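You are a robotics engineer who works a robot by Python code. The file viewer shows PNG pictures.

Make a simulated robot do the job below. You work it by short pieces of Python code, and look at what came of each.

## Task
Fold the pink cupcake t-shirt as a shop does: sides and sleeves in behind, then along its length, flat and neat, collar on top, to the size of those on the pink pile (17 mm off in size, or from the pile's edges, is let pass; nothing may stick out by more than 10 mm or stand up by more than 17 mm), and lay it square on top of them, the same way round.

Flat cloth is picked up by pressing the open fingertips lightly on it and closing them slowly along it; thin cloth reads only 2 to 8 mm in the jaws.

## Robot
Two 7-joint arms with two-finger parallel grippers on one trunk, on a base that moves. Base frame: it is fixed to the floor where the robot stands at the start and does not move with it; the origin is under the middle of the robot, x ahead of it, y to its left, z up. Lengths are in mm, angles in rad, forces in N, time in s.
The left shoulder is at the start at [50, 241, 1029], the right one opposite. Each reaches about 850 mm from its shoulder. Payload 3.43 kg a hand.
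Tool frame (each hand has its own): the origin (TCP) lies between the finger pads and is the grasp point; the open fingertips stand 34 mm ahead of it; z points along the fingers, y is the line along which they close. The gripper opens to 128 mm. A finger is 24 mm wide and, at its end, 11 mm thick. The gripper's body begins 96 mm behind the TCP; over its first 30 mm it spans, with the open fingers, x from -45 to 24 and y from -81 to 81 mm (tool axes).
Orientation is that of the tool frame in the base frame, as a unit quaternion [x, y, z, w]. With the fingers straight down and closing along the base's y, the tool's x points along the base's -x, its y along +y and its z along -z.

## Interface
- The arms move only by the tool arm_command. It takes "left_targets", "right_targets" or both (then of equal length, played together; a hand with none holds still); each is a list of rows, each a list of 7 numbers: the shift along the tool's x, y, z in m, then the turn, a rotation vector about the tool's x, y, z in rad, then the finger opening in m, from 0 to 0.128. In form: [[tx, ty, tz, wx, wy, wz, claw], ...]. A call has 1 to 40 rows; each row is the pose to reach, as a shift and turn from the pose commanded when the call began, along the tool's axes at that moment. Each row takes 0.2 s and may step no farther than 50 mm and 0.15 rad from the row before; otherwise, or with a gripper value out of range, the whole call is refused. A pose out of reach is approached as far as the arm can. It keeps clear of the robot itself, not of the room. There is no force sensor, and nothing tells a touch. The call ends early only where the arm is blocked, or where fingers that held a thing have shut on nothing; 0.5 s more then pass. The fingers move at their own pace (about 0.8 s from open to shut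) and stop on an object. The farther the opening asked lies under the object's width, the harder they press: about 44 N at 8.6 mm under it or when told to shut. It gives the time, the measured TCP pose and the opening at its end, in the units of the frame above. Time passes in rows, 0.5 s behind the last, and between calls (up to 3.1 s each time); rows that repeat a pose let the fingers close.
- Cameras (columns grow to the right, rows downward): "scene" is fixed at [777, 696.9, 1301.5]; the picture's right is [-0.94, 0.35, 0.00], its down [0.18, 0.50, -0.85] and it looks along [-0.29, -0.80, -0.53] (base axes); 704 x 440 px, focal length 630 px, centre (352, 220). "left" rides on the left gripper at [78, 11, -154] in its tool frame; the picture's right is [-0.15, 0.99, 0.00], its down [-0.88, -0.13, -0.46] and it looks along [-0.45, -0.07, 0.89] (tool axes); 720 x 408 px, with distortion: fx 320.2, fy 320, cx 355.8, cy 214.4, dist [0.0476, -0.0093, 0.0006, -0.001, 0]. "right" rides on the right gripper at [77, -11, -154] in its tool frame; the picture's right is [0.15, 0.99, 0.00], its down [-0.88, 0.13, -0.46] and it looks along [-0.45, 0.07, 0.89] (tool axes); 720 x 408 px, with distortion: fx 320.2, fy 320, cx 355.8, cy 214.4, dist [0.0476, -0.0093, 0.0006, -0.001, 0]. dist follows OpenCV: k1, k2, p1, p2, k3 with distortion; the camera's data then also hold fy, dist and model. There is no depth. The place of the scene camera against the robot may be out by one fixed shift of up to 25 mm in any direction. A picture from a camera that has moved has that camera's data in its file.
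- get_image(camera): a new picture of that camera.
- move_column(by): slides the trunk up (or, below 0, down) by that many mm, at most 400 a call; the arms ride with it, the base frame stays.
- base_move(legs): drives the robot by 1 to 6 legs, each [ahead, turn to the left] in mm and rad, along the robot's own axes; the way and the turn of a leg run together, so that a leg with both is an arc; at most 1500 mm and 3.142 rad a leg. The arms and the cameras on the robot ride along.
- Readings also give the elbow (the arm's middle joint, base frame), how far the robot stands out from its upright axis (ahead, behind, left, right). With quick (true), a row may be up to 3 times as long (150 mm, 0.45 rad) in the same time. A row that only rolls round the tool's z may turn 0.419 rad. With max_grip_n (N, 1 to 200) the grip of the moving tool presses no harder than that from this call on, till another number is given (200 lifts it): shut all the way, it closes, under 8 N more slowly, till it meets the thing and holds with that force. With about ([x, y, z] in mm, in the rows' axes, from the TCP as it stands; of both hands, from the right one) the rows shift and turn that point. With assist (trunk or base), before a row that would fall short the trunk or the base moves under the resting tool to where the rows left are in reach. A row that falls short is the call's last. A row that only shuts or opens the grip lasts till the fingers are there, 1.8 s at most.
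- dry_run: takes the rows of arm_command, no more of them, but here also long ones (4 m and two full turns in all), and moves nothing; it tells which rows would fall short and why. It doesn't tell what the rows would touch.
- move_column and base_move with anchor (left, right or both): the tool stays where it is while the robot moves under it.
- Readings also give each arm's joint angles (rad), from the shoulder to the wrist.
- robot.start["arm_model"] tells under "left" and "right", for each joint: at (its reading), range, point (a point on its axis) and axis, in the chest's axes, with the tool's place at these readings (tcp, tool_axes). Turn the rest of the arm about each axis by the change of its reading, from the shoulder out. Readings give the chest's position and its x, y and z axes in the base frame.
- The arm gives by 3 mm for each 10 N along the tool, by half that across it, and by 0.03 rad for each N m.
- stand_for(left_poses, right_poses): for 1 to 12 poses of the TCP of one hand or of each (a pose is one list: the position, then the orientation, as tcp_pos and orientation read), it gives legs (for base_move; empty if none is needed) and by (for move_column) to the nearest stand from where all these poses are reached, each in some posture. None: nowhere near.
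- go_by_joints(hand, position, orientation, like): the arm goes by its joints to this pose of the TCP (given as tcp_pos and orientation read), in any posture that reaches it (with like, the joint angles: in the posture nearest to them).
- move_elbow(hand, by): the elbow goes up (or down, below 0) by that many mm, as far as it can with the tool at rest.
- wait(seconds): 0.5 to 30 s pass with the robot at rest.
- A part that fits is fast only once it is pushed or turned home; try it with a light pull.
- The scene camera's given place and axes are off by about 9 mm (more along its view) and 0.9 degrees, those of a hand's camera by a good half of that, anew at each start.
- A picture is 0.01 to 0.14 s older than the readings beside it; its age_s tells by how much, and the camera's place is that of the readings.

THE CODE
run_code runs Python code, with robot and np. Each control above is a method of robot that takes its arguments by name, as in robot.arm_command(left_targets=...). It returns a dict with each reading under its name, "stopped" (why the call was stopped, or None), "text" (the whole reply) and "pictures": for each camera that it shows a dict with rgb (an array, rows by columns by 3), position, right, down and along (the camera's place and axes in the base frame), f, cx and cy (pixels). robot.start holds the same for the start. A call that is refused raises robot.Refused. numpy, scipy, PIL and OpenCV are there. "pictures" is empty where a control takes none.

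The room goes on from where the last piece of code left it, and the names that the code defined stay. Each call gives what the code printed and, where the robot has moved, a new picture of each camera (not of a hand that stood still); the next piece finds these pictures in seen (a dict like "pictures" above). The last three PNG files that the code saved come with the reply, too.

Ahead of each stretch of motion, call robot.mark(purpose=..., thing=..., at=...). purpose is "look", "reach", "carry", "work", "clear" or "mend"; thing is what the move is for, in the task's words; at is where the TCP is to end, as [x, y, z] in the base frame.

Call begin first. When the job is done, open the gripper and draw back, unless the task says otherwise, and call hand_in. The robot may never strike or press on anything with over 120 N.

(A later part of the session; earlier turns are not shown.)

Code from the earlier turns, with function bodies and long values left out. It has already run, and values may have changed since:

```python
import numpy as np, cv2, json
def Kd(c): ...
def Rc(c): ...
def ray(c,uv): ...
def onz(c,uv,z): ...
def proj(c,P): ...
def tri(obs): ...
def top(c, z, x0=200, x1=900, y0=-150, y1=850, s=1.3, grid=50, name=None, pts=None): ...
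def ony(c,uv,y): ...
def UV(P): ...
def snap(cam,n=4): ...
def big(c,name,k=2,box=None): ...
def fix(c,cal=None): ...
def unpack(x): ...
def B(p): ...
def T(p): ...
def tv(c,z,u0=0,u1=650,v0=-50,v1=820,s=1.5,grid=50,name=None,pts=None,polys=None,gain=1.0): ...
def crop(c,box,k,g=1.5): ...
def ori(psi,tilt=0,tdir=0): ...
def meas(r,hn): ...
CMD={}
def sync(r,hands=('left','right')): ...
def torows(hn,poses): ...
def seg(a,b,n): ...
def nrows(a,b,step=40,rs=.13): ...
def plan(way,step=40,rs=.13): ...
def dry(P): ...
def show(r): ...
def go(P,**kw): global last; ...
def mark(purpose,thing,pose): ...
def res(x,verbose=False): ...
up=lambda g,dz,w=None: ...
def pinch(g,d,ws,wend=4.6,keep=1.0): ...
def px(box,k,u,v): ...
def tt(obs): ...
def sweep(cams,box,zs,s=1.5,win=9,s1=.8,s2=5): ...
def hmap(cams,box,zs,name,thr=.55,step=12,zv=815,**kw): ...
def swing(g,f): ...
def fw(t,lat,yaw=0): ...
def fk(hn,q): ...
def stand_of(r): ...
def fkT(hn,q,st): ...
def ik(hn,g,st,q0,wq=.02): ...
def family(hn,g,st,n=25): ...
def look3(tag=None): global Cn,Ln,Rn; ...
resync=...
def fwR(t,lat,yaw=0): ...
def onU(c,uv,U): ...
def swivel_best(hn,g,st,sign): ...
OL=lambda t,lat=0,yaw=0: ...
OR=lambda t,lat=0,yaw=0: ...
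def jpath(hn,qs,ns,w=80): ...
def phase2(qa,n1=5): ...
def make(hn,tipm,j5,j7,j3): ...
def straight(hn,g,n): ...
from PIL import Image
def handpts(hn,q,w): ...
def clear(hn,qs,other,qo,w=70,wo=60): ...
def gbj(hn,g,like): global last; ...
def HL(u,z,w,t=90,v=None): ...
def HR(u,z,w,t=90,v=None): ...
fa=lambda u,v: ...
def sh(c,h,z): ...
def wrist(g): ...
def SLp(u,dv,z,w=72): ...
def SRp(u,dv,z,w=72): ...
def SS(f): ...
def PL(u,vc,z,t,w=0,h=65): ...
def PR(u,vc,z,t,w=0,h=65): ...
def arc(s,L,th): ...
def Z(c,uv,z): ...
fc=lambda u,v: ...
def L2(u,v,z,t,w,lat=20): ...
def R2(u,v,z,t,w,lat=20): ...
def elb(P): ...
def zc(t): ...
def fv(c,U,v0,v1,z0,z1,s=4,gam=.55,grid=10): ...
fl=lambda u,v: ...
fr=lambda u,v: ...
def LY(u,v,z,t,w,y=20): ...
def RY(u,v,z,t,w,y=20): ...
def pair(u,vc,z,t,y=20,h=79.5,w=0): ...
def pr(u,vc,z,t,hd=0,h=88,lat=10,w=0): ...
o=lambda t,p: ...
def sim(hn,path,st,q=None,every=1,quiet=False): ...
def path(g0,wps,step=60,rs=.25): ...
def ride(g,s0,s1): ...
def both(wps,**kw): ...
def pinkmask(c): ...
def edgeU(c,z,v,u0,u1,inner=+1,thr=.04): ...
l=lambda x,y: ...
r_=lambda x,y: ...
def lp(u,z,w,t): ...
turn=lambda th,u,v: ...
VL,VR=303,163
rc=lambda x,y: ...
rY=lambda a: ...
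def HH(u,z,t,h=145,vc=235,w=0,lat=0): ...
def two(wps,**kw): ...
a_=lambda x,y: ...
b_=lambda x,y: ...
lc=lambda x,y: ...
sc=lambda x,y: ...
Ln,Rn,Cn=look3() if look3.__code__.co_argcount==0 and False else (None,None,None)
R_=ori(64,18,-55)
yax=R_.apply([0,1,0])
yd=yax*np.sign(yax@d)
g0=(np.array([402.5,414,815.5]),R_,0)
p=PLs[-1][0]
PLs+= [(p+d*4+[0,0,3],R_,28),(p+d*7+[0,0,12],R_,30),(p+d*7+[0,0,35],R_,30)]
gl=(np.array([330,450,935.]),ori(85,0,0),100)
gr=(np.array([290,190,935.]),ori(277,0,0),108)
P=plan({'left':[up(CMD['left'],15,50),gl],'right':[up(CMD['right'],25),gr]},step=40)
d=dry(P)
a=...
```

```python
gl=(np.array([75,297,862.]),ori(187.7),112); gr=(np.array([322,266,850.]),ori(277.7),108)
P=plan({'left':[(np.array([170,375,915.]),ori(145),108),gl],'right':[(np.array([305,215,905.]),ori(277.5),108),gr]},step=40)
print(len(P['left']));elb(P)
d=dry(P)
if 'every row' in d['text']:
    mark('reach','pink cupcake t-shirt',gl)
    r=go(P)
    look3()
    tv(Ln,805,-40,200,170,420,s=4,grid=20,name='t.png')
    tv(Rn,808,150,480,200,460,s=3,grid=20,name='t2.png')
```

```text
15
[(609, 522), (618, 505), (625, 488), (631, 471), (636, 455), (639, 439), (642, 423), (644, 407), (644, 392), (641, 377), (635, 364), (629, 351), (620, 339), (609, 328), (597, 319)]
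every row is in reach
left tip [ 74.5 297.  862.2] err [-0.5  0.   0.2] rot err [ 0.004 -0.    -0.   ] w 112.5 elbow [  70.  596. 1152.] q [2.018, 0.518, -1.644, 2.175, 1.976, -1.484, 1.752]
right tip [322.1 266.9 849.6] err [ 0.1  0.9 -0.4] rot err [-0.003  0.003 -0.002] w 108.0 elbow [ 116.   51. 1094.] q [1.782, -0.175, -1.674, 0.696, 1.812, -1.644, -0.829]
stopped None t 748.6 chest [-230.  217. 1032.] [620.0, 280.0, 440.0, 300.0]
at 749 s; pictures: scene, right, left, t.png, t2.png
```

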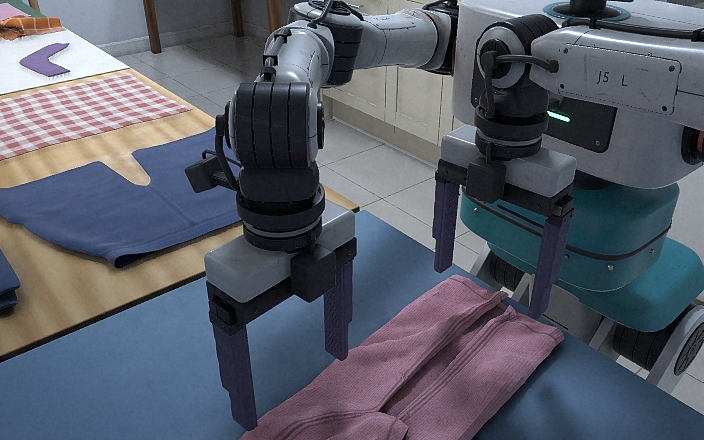

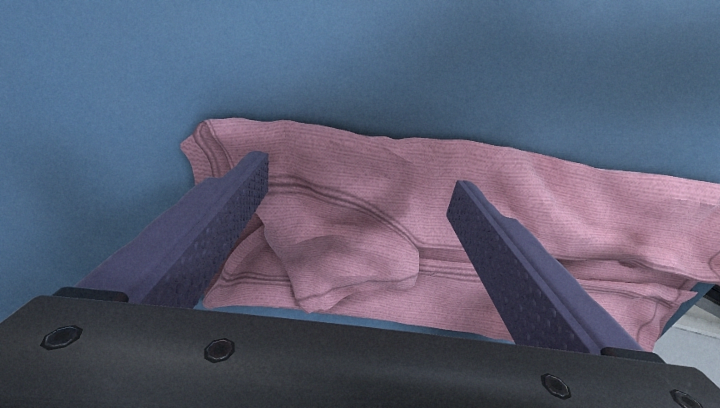

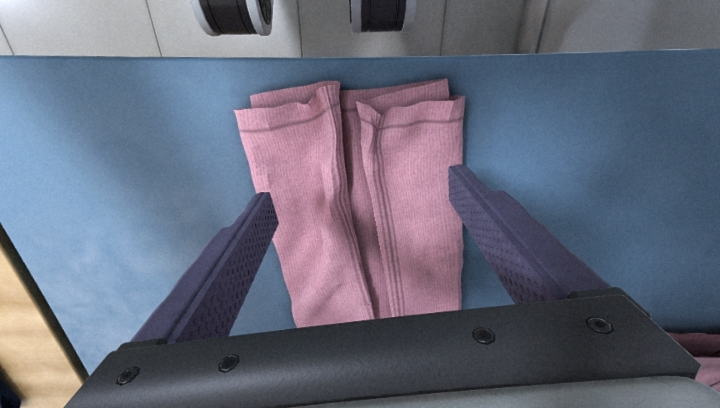

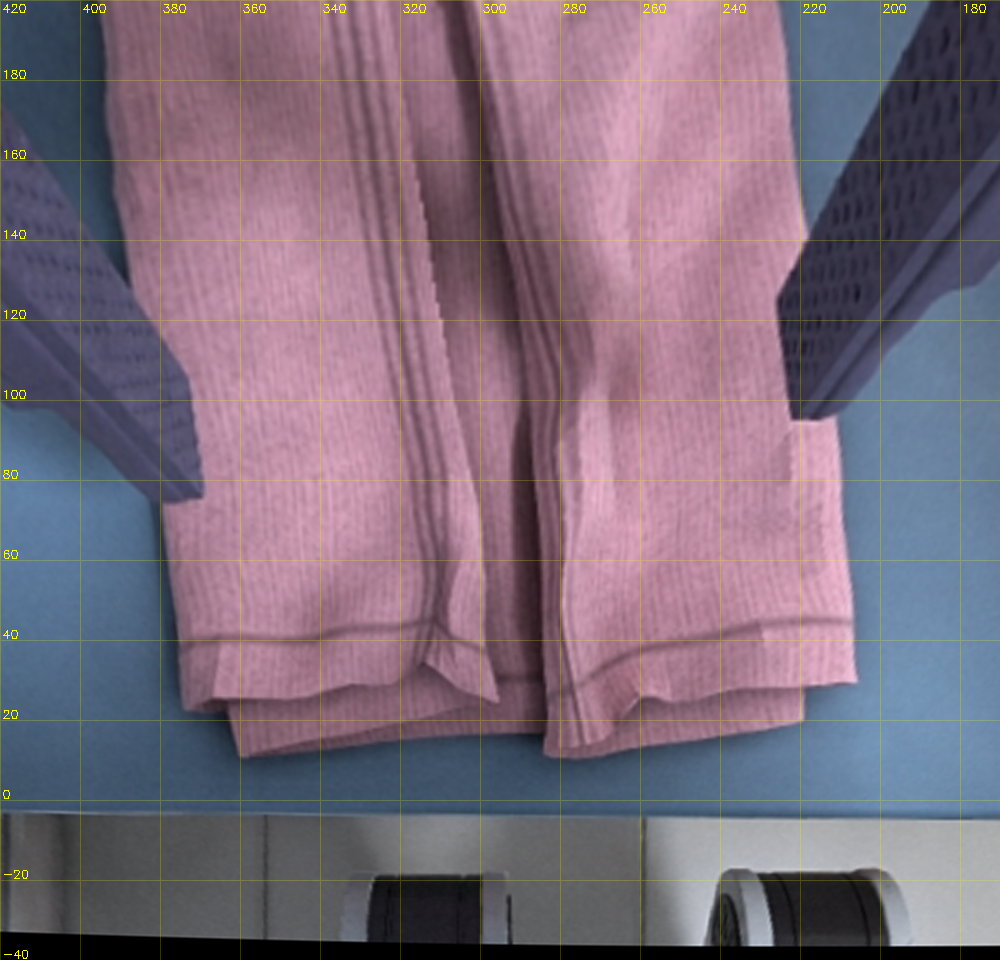

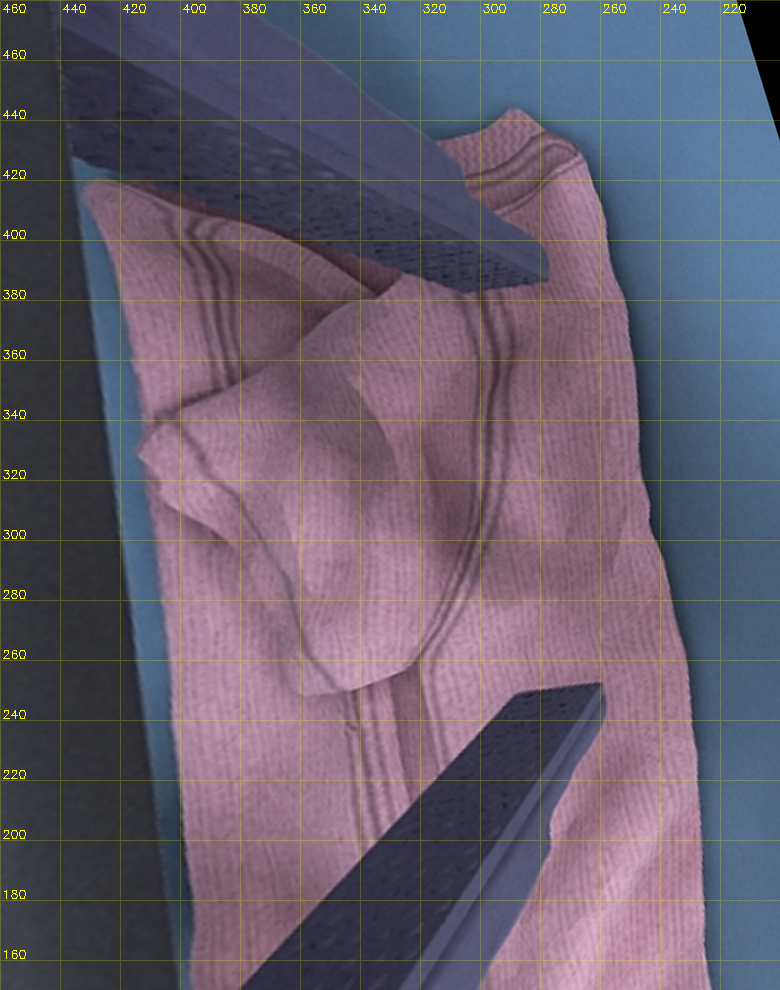

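```python
l0=(np.array([75,295,803.4]),ori(187.7),112); r0=(np.array([322,266,803.8]),ori(277.7),108)
l1=(np.array([28.5,225,803.4]),ori(184.7),112); r1=(np.array([274.5,162,803.8]),ori(270.2),108)
P=plan({'left':[up(l0,18),up(l0,4),l0,l1],'right':[up(r0,18),up(r0,4),r0,r1]},step=[30,10,4,11])
print(len(P['left']));elb(P)
d=dry(P)
if 'every row' in d['text']:
    mark('work','pink cupcake t-shirt',l1)
    r=go(P)
    look3()
    tv(Ln,805,-80,140,100,350,s=4,grid=20,name='t.png')
    tv(Cn,808,-60,440,100,360,s=2.5,grid=20,name='t2.png')
```

```text
16
[(595, 314), (593, 310), (592, 309), (592, 307), (591, 307), (584, 307), (577, 307), (570, 307), (563, 308), (555, 308), (548, 309), (540, 310), (532, 312), (524, 313), (516, 315), (508, 317)]
every row is in reach
left tip [ 29.  225.7 804.6] err [0.5 0.7 1.2] rot err [-0.002 -0.002  0.001] w 111.5 elbow [ 107.  509. 1136.] q [1.92, 0.225, -1.691, 2.187, 1.829, -1.346, 1.988]
right tip [274.  163.4 805.2] err [-0.5  1.4  1.4] rot err [ 0.001 -0.002 -0.   ] w 108.0 elbow [ 118.  -94. 1092.] q [1.775, 0.297, -1.735, 1.405, 1.78, -1.497, -0.483]
stopped None t 752.3 chest [-231.  217. 1034.] [580.0, 280.0, 350.0, 380.0]
at 752 s; pictures: scene, right, left, t.png, t2.png
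```

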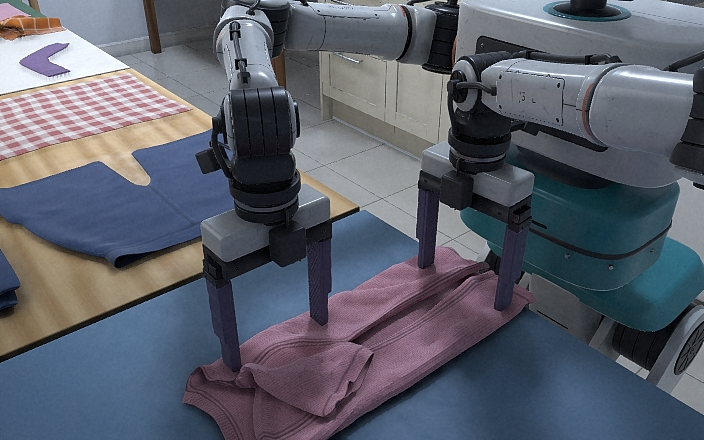

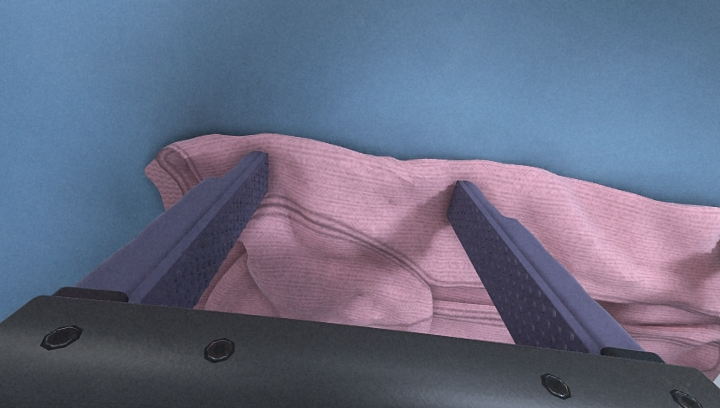

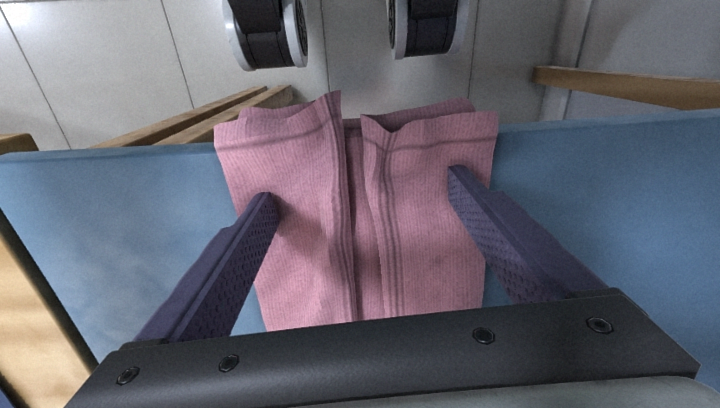

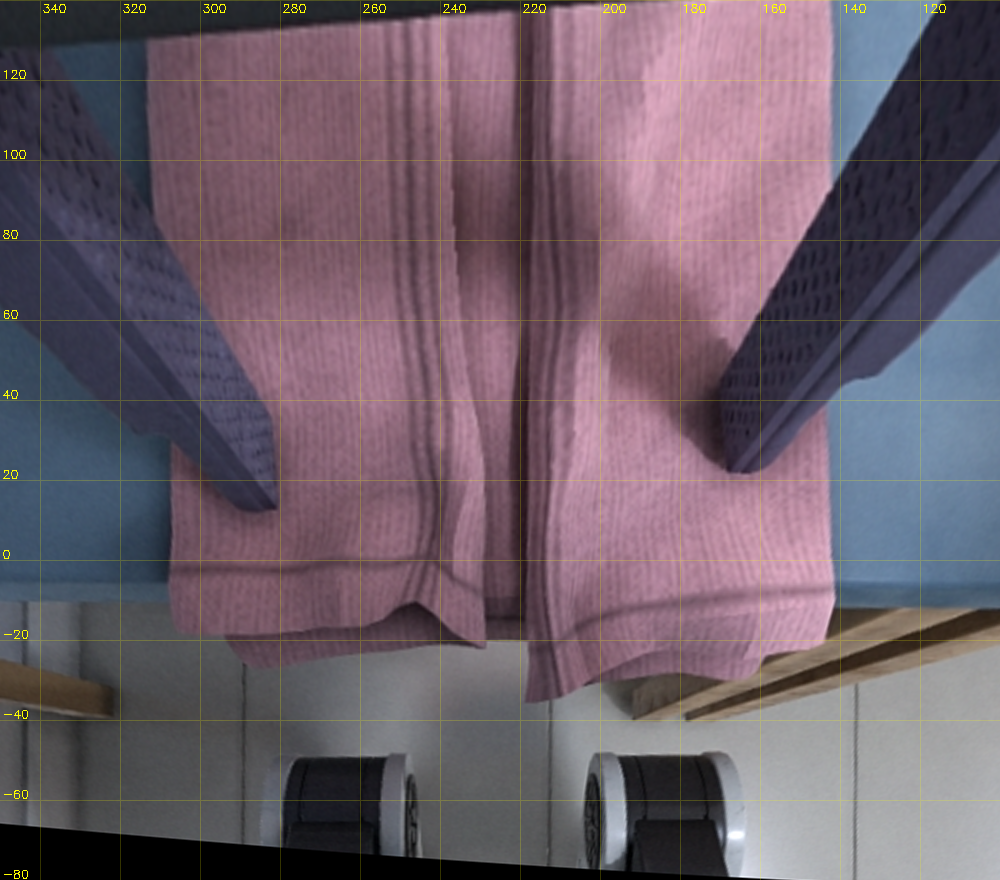

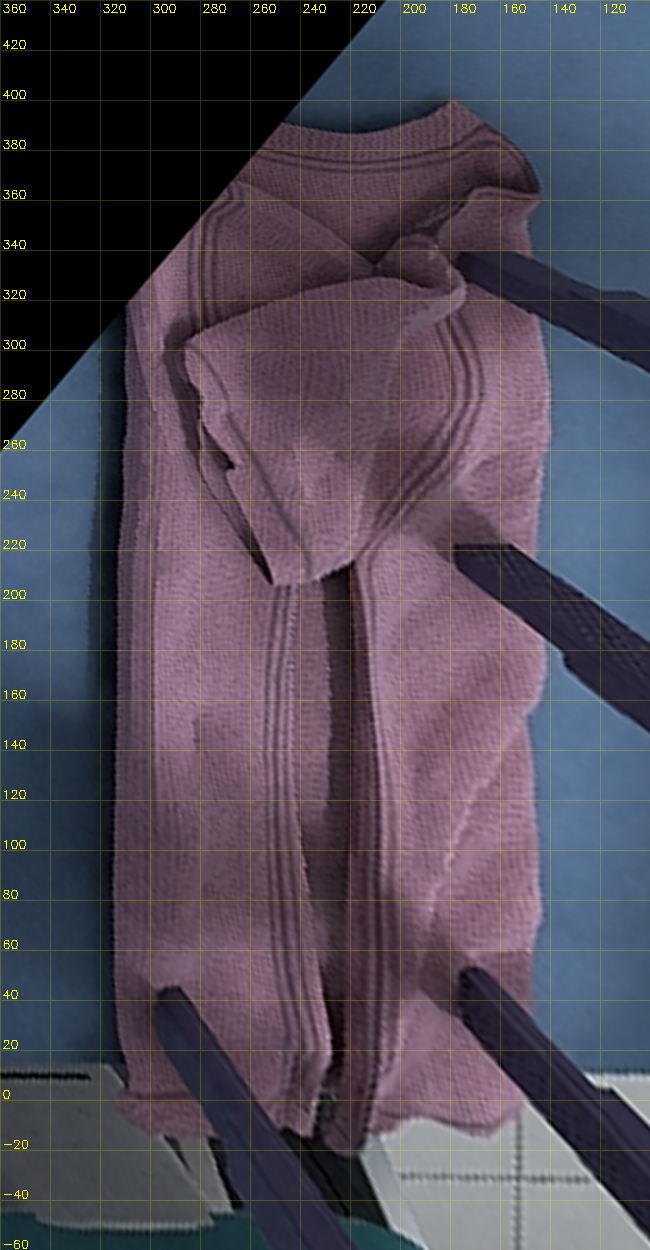

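```python
print(VL,VR,both.__code__.co_filename,look3.__code__.co_filename, lp.__code__.co_filename)
import linecache
fn=lp.__code__.co_filename
ks=[k for k in linecache.cache if k[:4]==fn[:4]]
print(len(ks),ks[:3],ks[-3:])
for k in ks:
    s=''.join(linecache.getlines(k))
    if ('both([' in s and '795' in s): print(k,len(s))
```

```text
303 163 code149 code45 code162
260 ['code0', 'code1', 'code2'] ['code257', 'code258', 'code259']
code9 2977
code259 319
at 752 s; pictures: none, as the robot has not moved
```

```python
VL,VR=293,157
P=plan({'left':[up(CMD['left'],28),(np.array([90,268,890.]),ori(155,6,0),95),(np.array([150,296,915.]),ori(118,19,0),75),HL(215,918,56,35,VL+3)],
        'right':[up(CMD['right'],28),HR(262,885,90,8,135),HR(235,912,70,22,130),HR(215,918,56,35,VR+3)]},step=[20,35,35,35],rs=.14)
print(len(P['left']));elb(P)
d=dry(P)
if 'every row' in d['text']:
    mark('reach','hem of the pink cupcake t-shirt',HL(-6,797,52,90,VL)); r=go(P)
    if not r['stopped']:
        look3(); S_L,S_R,S_C=Ln,Rn,Cn
        r=robot.base_move(legs=[[-362,0]]); last=r; resync(); show(r); print(stand_of(last))
        P=both([(-90,835,52,68),(-55,797,52,90)],step=30,rs=.13)
        d=dry(P)
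        if 'every row' in d['text']: go(P)
        look3(); Image.fromarray(np.vstack([fv(Ln,-20,110,340,750,850),fv(Rn,-20,110,340,750,850)])).save('a.png')
        big(Ln,'b.png',4,(280,60,560,300)); big(Rn,'c.png',4,(180,60,460,300))
```

```text
16
[(511, 319), (513, 321), (527, 324), (541, 326), (554, 330), (568, 333), (570, 333), (574, 332), (580, 330), (587, 327), (596, 323), (593, 322), (592, 320), (592, 317), (593, 314), (596, 310)]
every row is in reach
left tip [214.9 296.1 918.2] err [-0.1  0.1  0.2] rot err [ 0.002 -0.001 -0.006] w 56.4 elbow [  72.  597. 1146.] q [1.988, 0.522, -1.574, 2.211, 1.375, -1.588, 0.108]
right tip [214.8 161.  918.4] err [-0.2  1.   0.4] rot err [ 0.005 -0.    -0.002] w 55.9 elbow [  69. -138. 1182.] q [2.117, 0.443, -1.693, 2.171, 1.438, -1.478, 0.176]
stopped None t 756.1 chest [-230.  217. 1034.] [480.0, 280.0, 430.0, 410.0]
left tip [-149.2  294.8  918.9] err [0. 0. 0.] rot err [0. 0. 0.] w 56.4 elbow [-291.  595. 1147.] q [1.988, 0.522, -1.574, 2.213, 1.375, -1.588, 0.113]
right tip [-149.   159.9  919.1] err [0. 0. 0.] rot err [0. 0. 0.] w 55.9 elbow [-293. -137. 1182.] q [2.119, 0.436, -1.696, 2.175, 1.431, -1.484, 0.182]
stopped None t 758.2 chest [-594.  215. 1034.] [480.0, 280.0, 430.0, 410.0]
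(array([-594.34743356,  214.9250293 , 1033.7       ]), np.float64(0.3646450586847914))
every row is in reach
left tip [-53.8 293.5 796.1] err [ 1.2  0.5 -0.9] rot err [-0.001 -0.004  0.003] w 53.6 elbow [-242.  511.  985.] q [1.457, 0.216, -2.353, 1.997, -0.251, -1.915, 0.698]
right tip [-54.4 157.3 796. ] err [ 0.6  0.3 -1. ] rot err [ 0.001 -0.001  0.   ] w 52.9 elbow [-232.  -19. 1021.] q [1.578, 0.023, -2.48, 1.969, -0.01, -1.955, 0.908]
stopped None t 760.4 chest [-593.  215. 1034.] [540.0, 280.0, 360.0, 300.0]
at 760 s; pictures: scene, right, left, a.png, b.png, c.png
```

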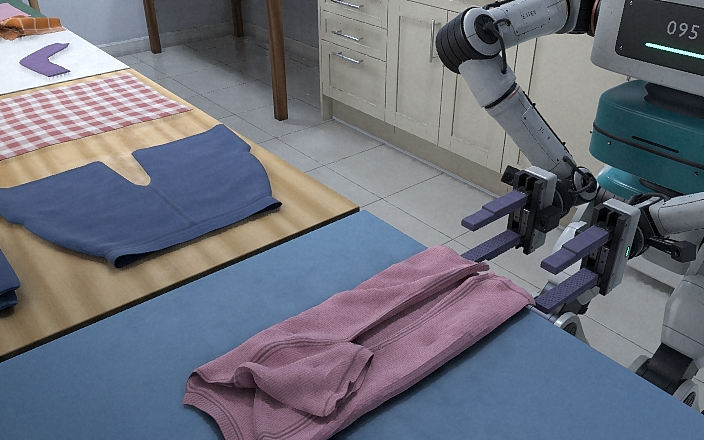

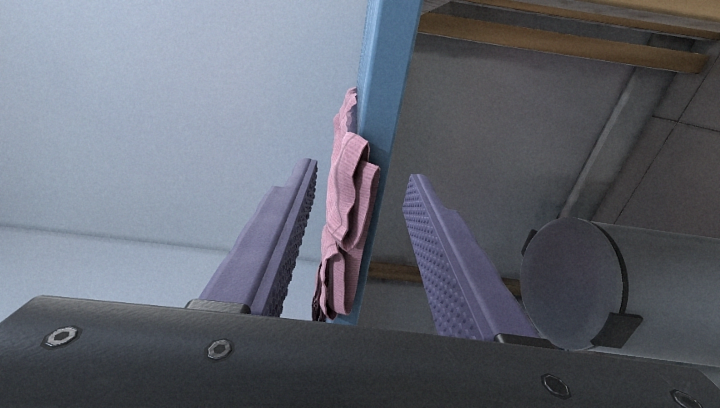

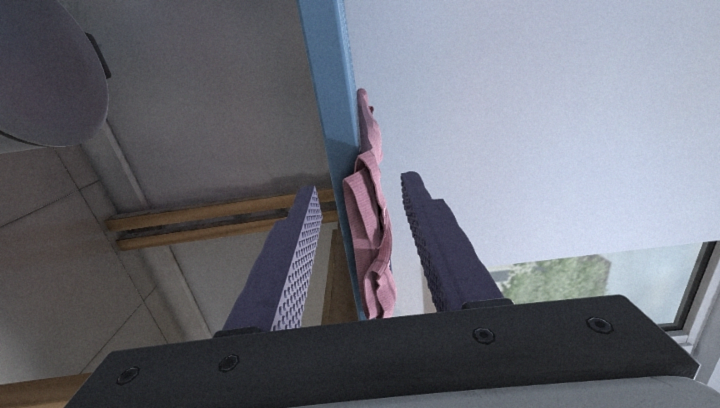

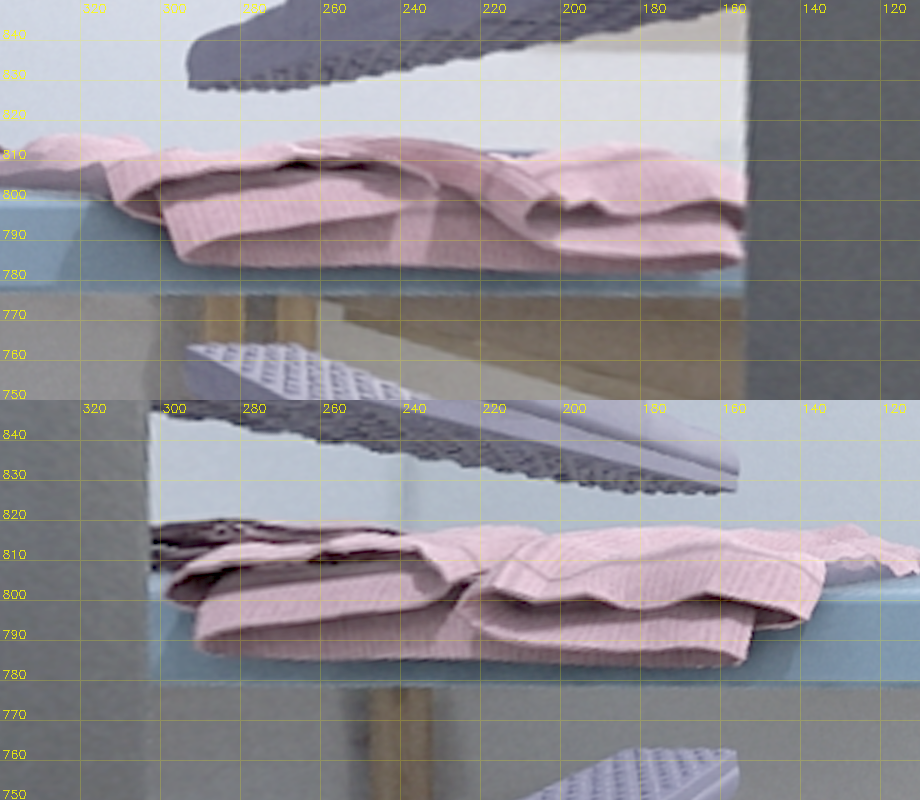

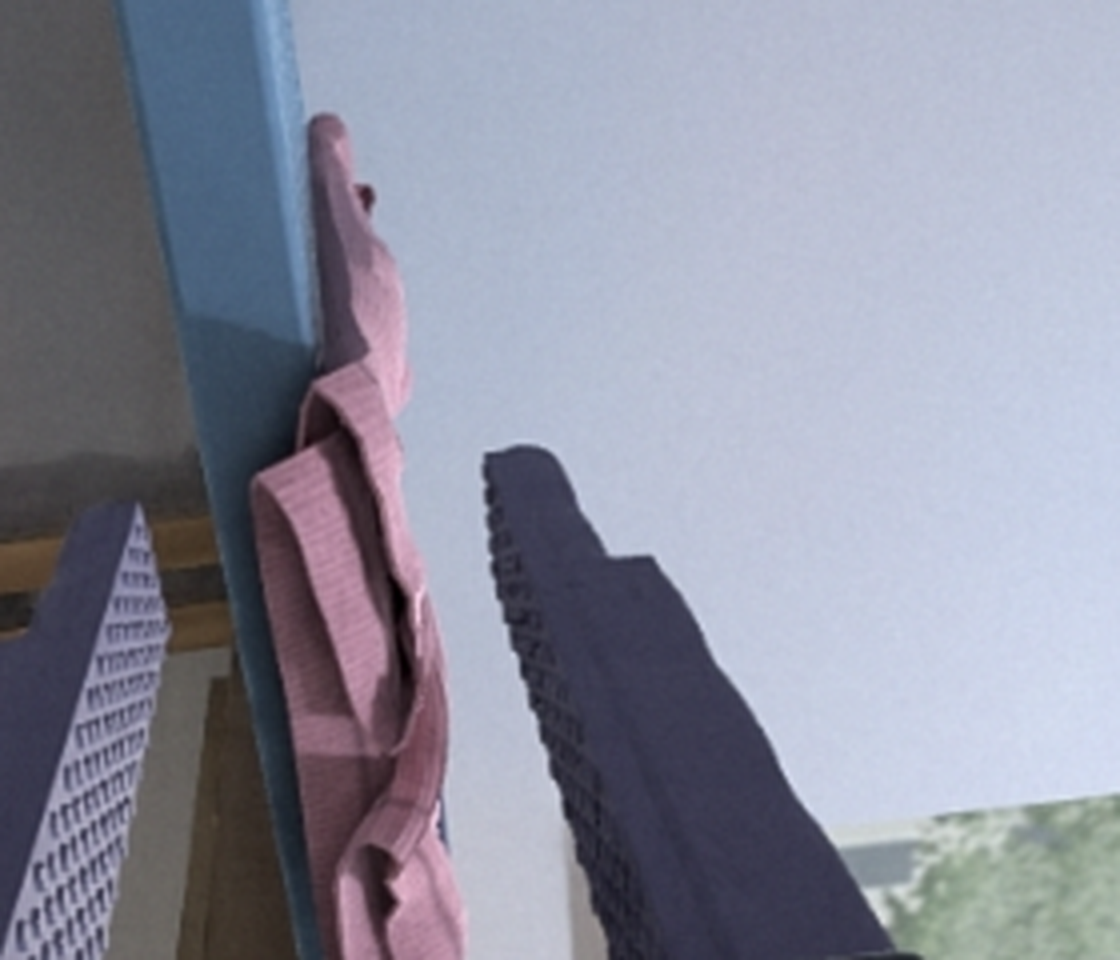

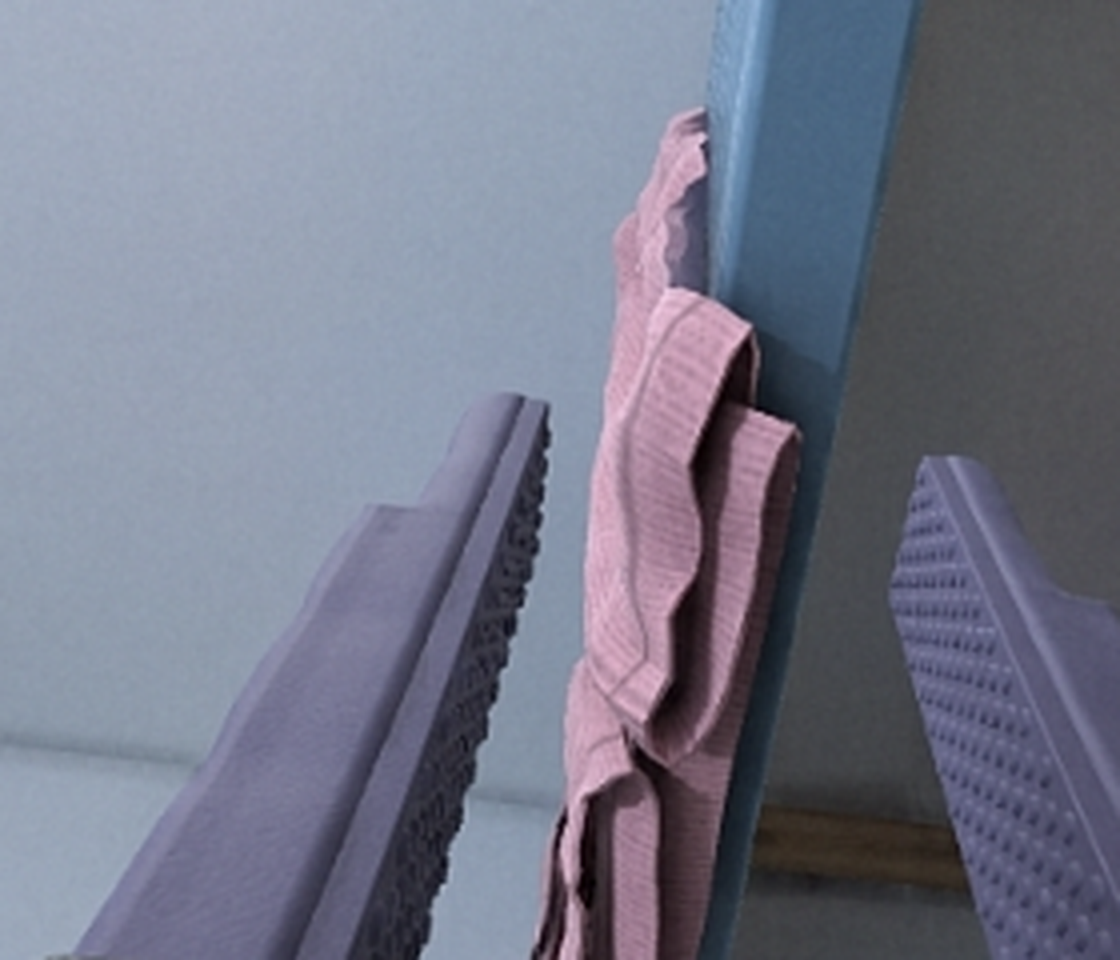

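```python
VL,VR=294,156.5
P=both([(-7,797,52,90),(-7.5,812,52,90),(-9.5,824,52,90),(-6.5,828,52,90),(-5,838,52,90),(4,839,50,90)],step=[18,8,7,7,7,7])
for u,z,w in [(7,835,40),(9,831,28),(11,828,16),(12,827,0),(12,827,0),(12,827,0)]:
    P['left'].append(HL(u,z,w,90,VL));P['right'].append(HR(u,z,w,90,VR))
d=dry(P)
if 'every row' in d['text']:
    mark('reach','hem of the pink cupcake t-shirt',P['left'][-1]); go(P)
    look3(); big(Cn,'a.png',4,(380,200,660,360))
    big(Ln,'b.png',4,(240,60,520,300)); big(Rn,'c.png',4,(220,60,500,300))
```

```text
every row is in reach
left tip [ 13.3 293.9 826.1] err [ 1.3 -0.1 -0.9] rot err [ 0.    -0.003 -0.002] w 3.2 elbow [-258.  558.  970.] q [1.389, 0.382, -2.084, 1.885, -0.351, -1.628, 0.48]
right tip [ -3.4 156.6 812.8] err [-15.4   0.1 -14.2] rot err [-0.007  0.057 -0.01 ] w 3.7 elbow [-243.  -95.  985.] q [1.449, 0.286, -2.154, 1.908, -0.204, -1.712, 0.538]
stopped None t 764.7 chest [-594.  215. 1033.] [610.0, 280.0, 410.0, 380.0]
at 765 s; pictures: scene, right, left, a.png, b.png, c.png
```

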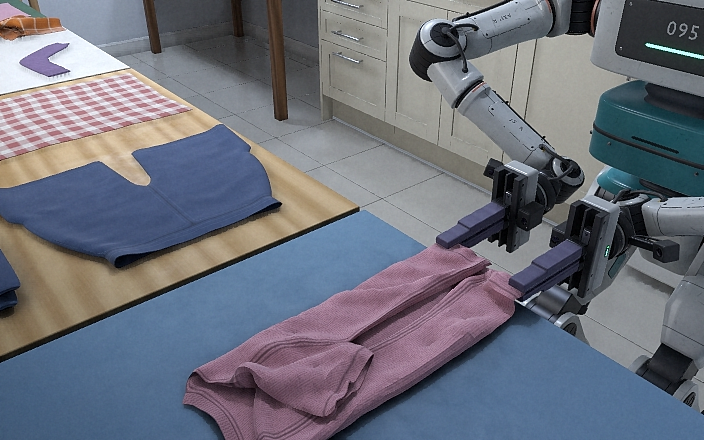

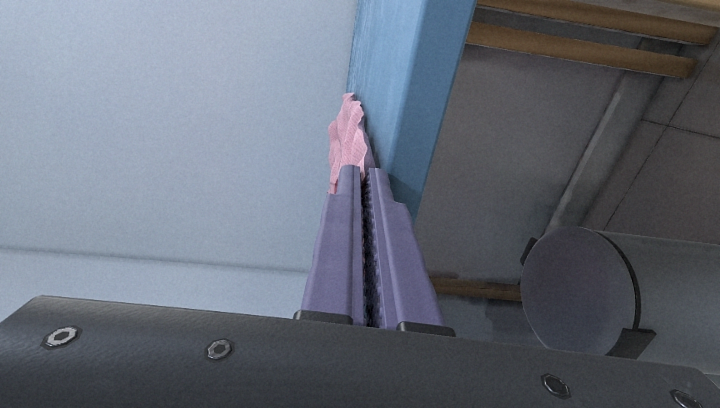

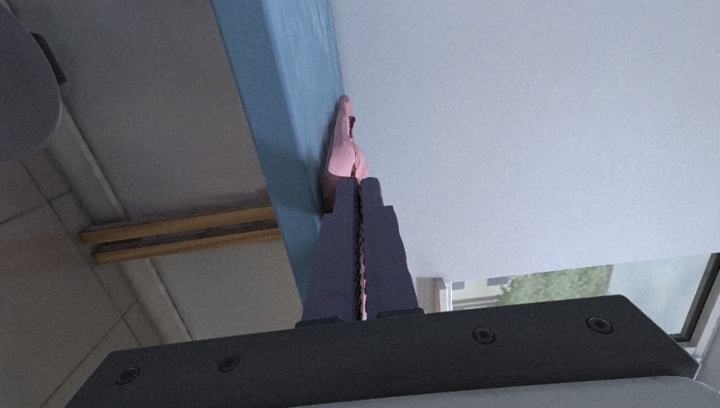

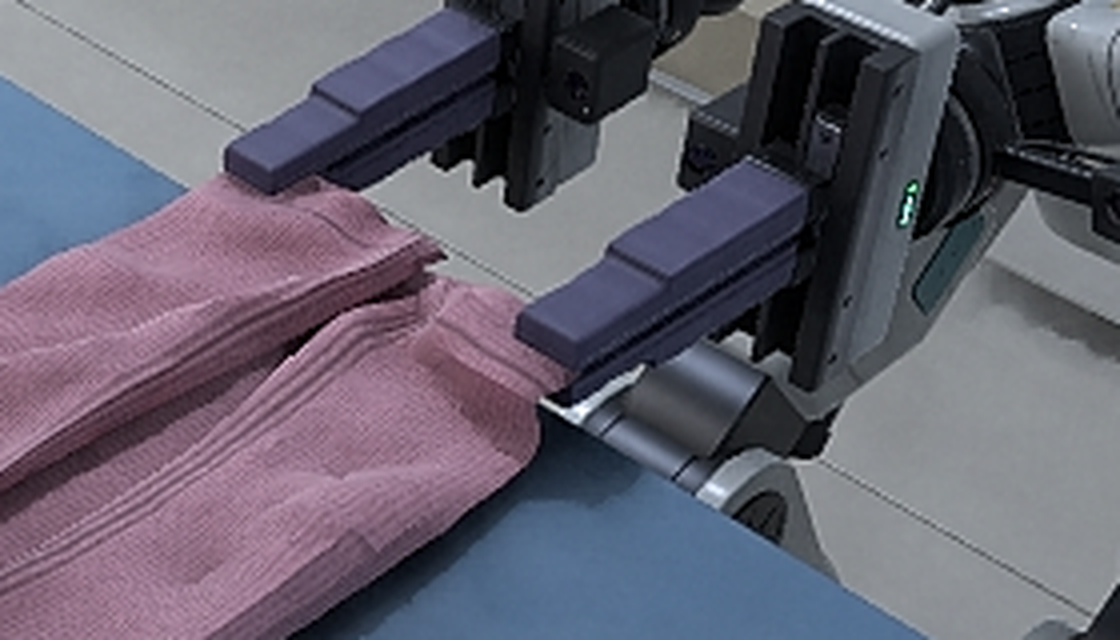

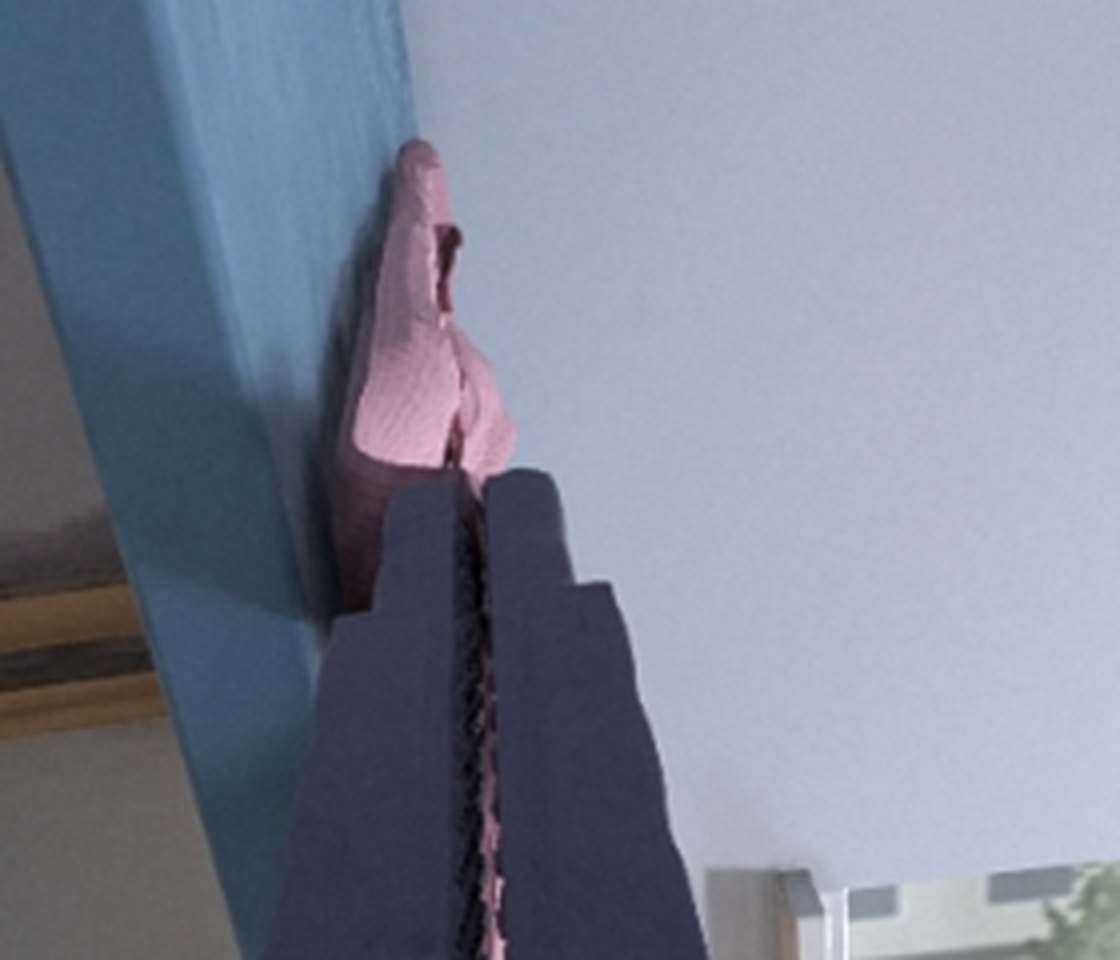

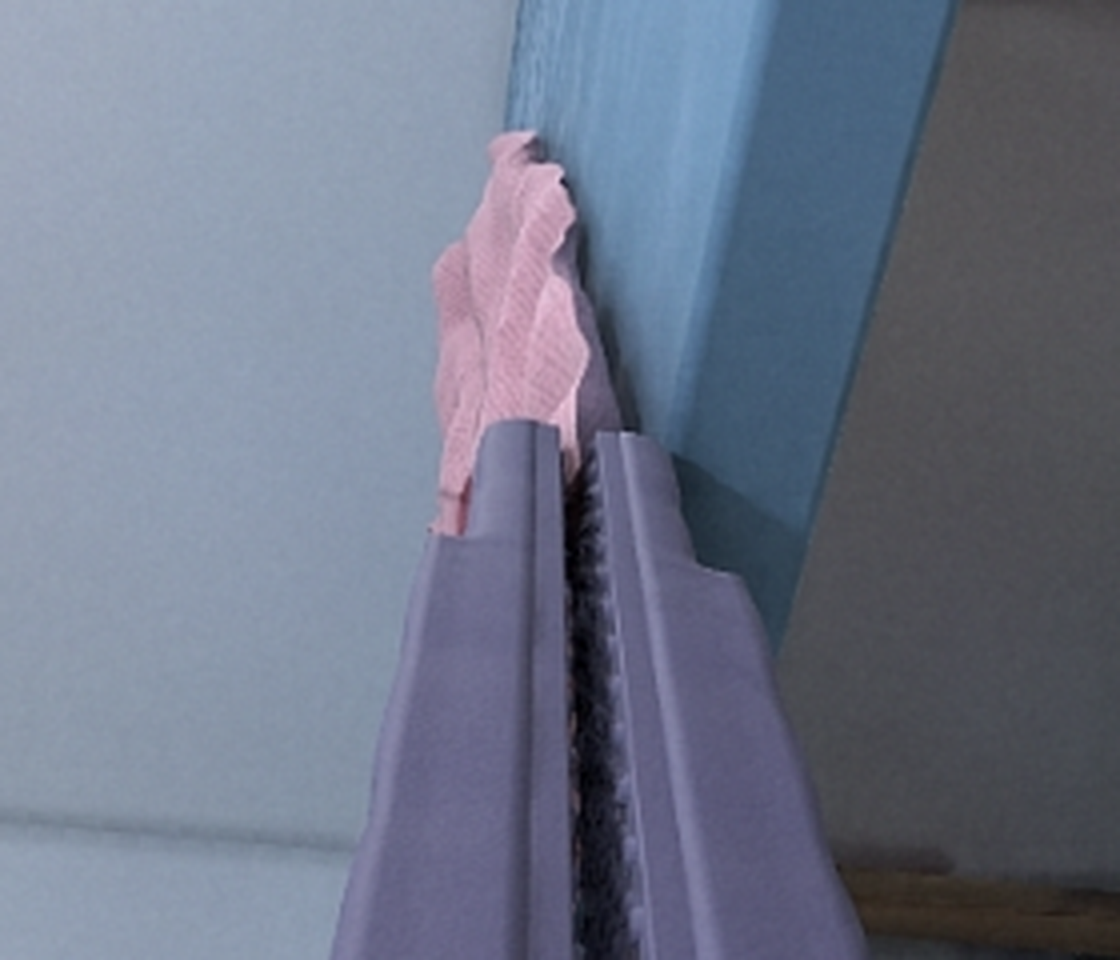

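```python
show(last)
P={'left':[HL(12,827,0),HL(12,827,0),HL(12,829,0),HL(13,832,0),HL(15,836,0),HL(18,841,0,88),HL(22,846,0,86)],
   'right':[HR(-1,818,0),HR(-8,816,0),HR(-7,824,0),HR(-2,832,0),HR(7,837,0),HR(15,842,0,88),HR(22,846,0,86)]}
d=dry(P)
if 'every row' in d['text']:
    mark('mend','hem of the pink cupcake t-shirt',P['right'][-1]); go(P)
    look3(); big(Cn,'a.png',4,(380,190,660,360))
    big(Ln,'b.png',4,(240,60,520,300)); big(Rn,'c.png',4,(220,60,500,300))
```

```text
left tip [ 13.3 293.9 826.1] err [ 1.3 -0.1 -0.9] rot err [ 0.    -0.003 -0.002] w 3.2 elbow [-258.  558.  970.] q [1.389, 0.382, -2.084, 1.885, -0.351, -1.628, 0.48]
right tip [ -3.4 156.6 812.8] err [-15.4   0.1 -14.2] rot err [-0.007  0.057 -0.01 ] w 3.7 elbow [-243.  -95.  985.] q [1.449, 0.286, -2.154, 1.908, -0.204, -1.712, 0.538]
stopped None t 764.7 chest [-594.  215. 1033.] [610.0, 280.0, 410.0, 380.0]
every row is in reach
left tip [ 22.5 294.3 845.1] err [ 0.5  0.3 -0.9] rot err [-0.    -0.001 -0.   ] w 3.2 elbow [-257.  566.  992.] q [1.457, 0.412, -2.028, 1.936, -0.222, -1.573, 0.424]
right tip [ 23.2 156.7 845.2] err [ 1.2  0.2 -0.8] rot err [ 0.002 -0.001  0.001] w 3.6 elbow [-246. -113.  996.] q [1.475, 0.351, -2.042, 1.904, -0.18, -1.606, 0.447]
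stopped None t 767.4 chest [-593.  215. 1034.] [620.0, 280.0, 420.0, 400.0]
at 767 s; pictures: scene, right, left, a.png, b.png, c.png
```

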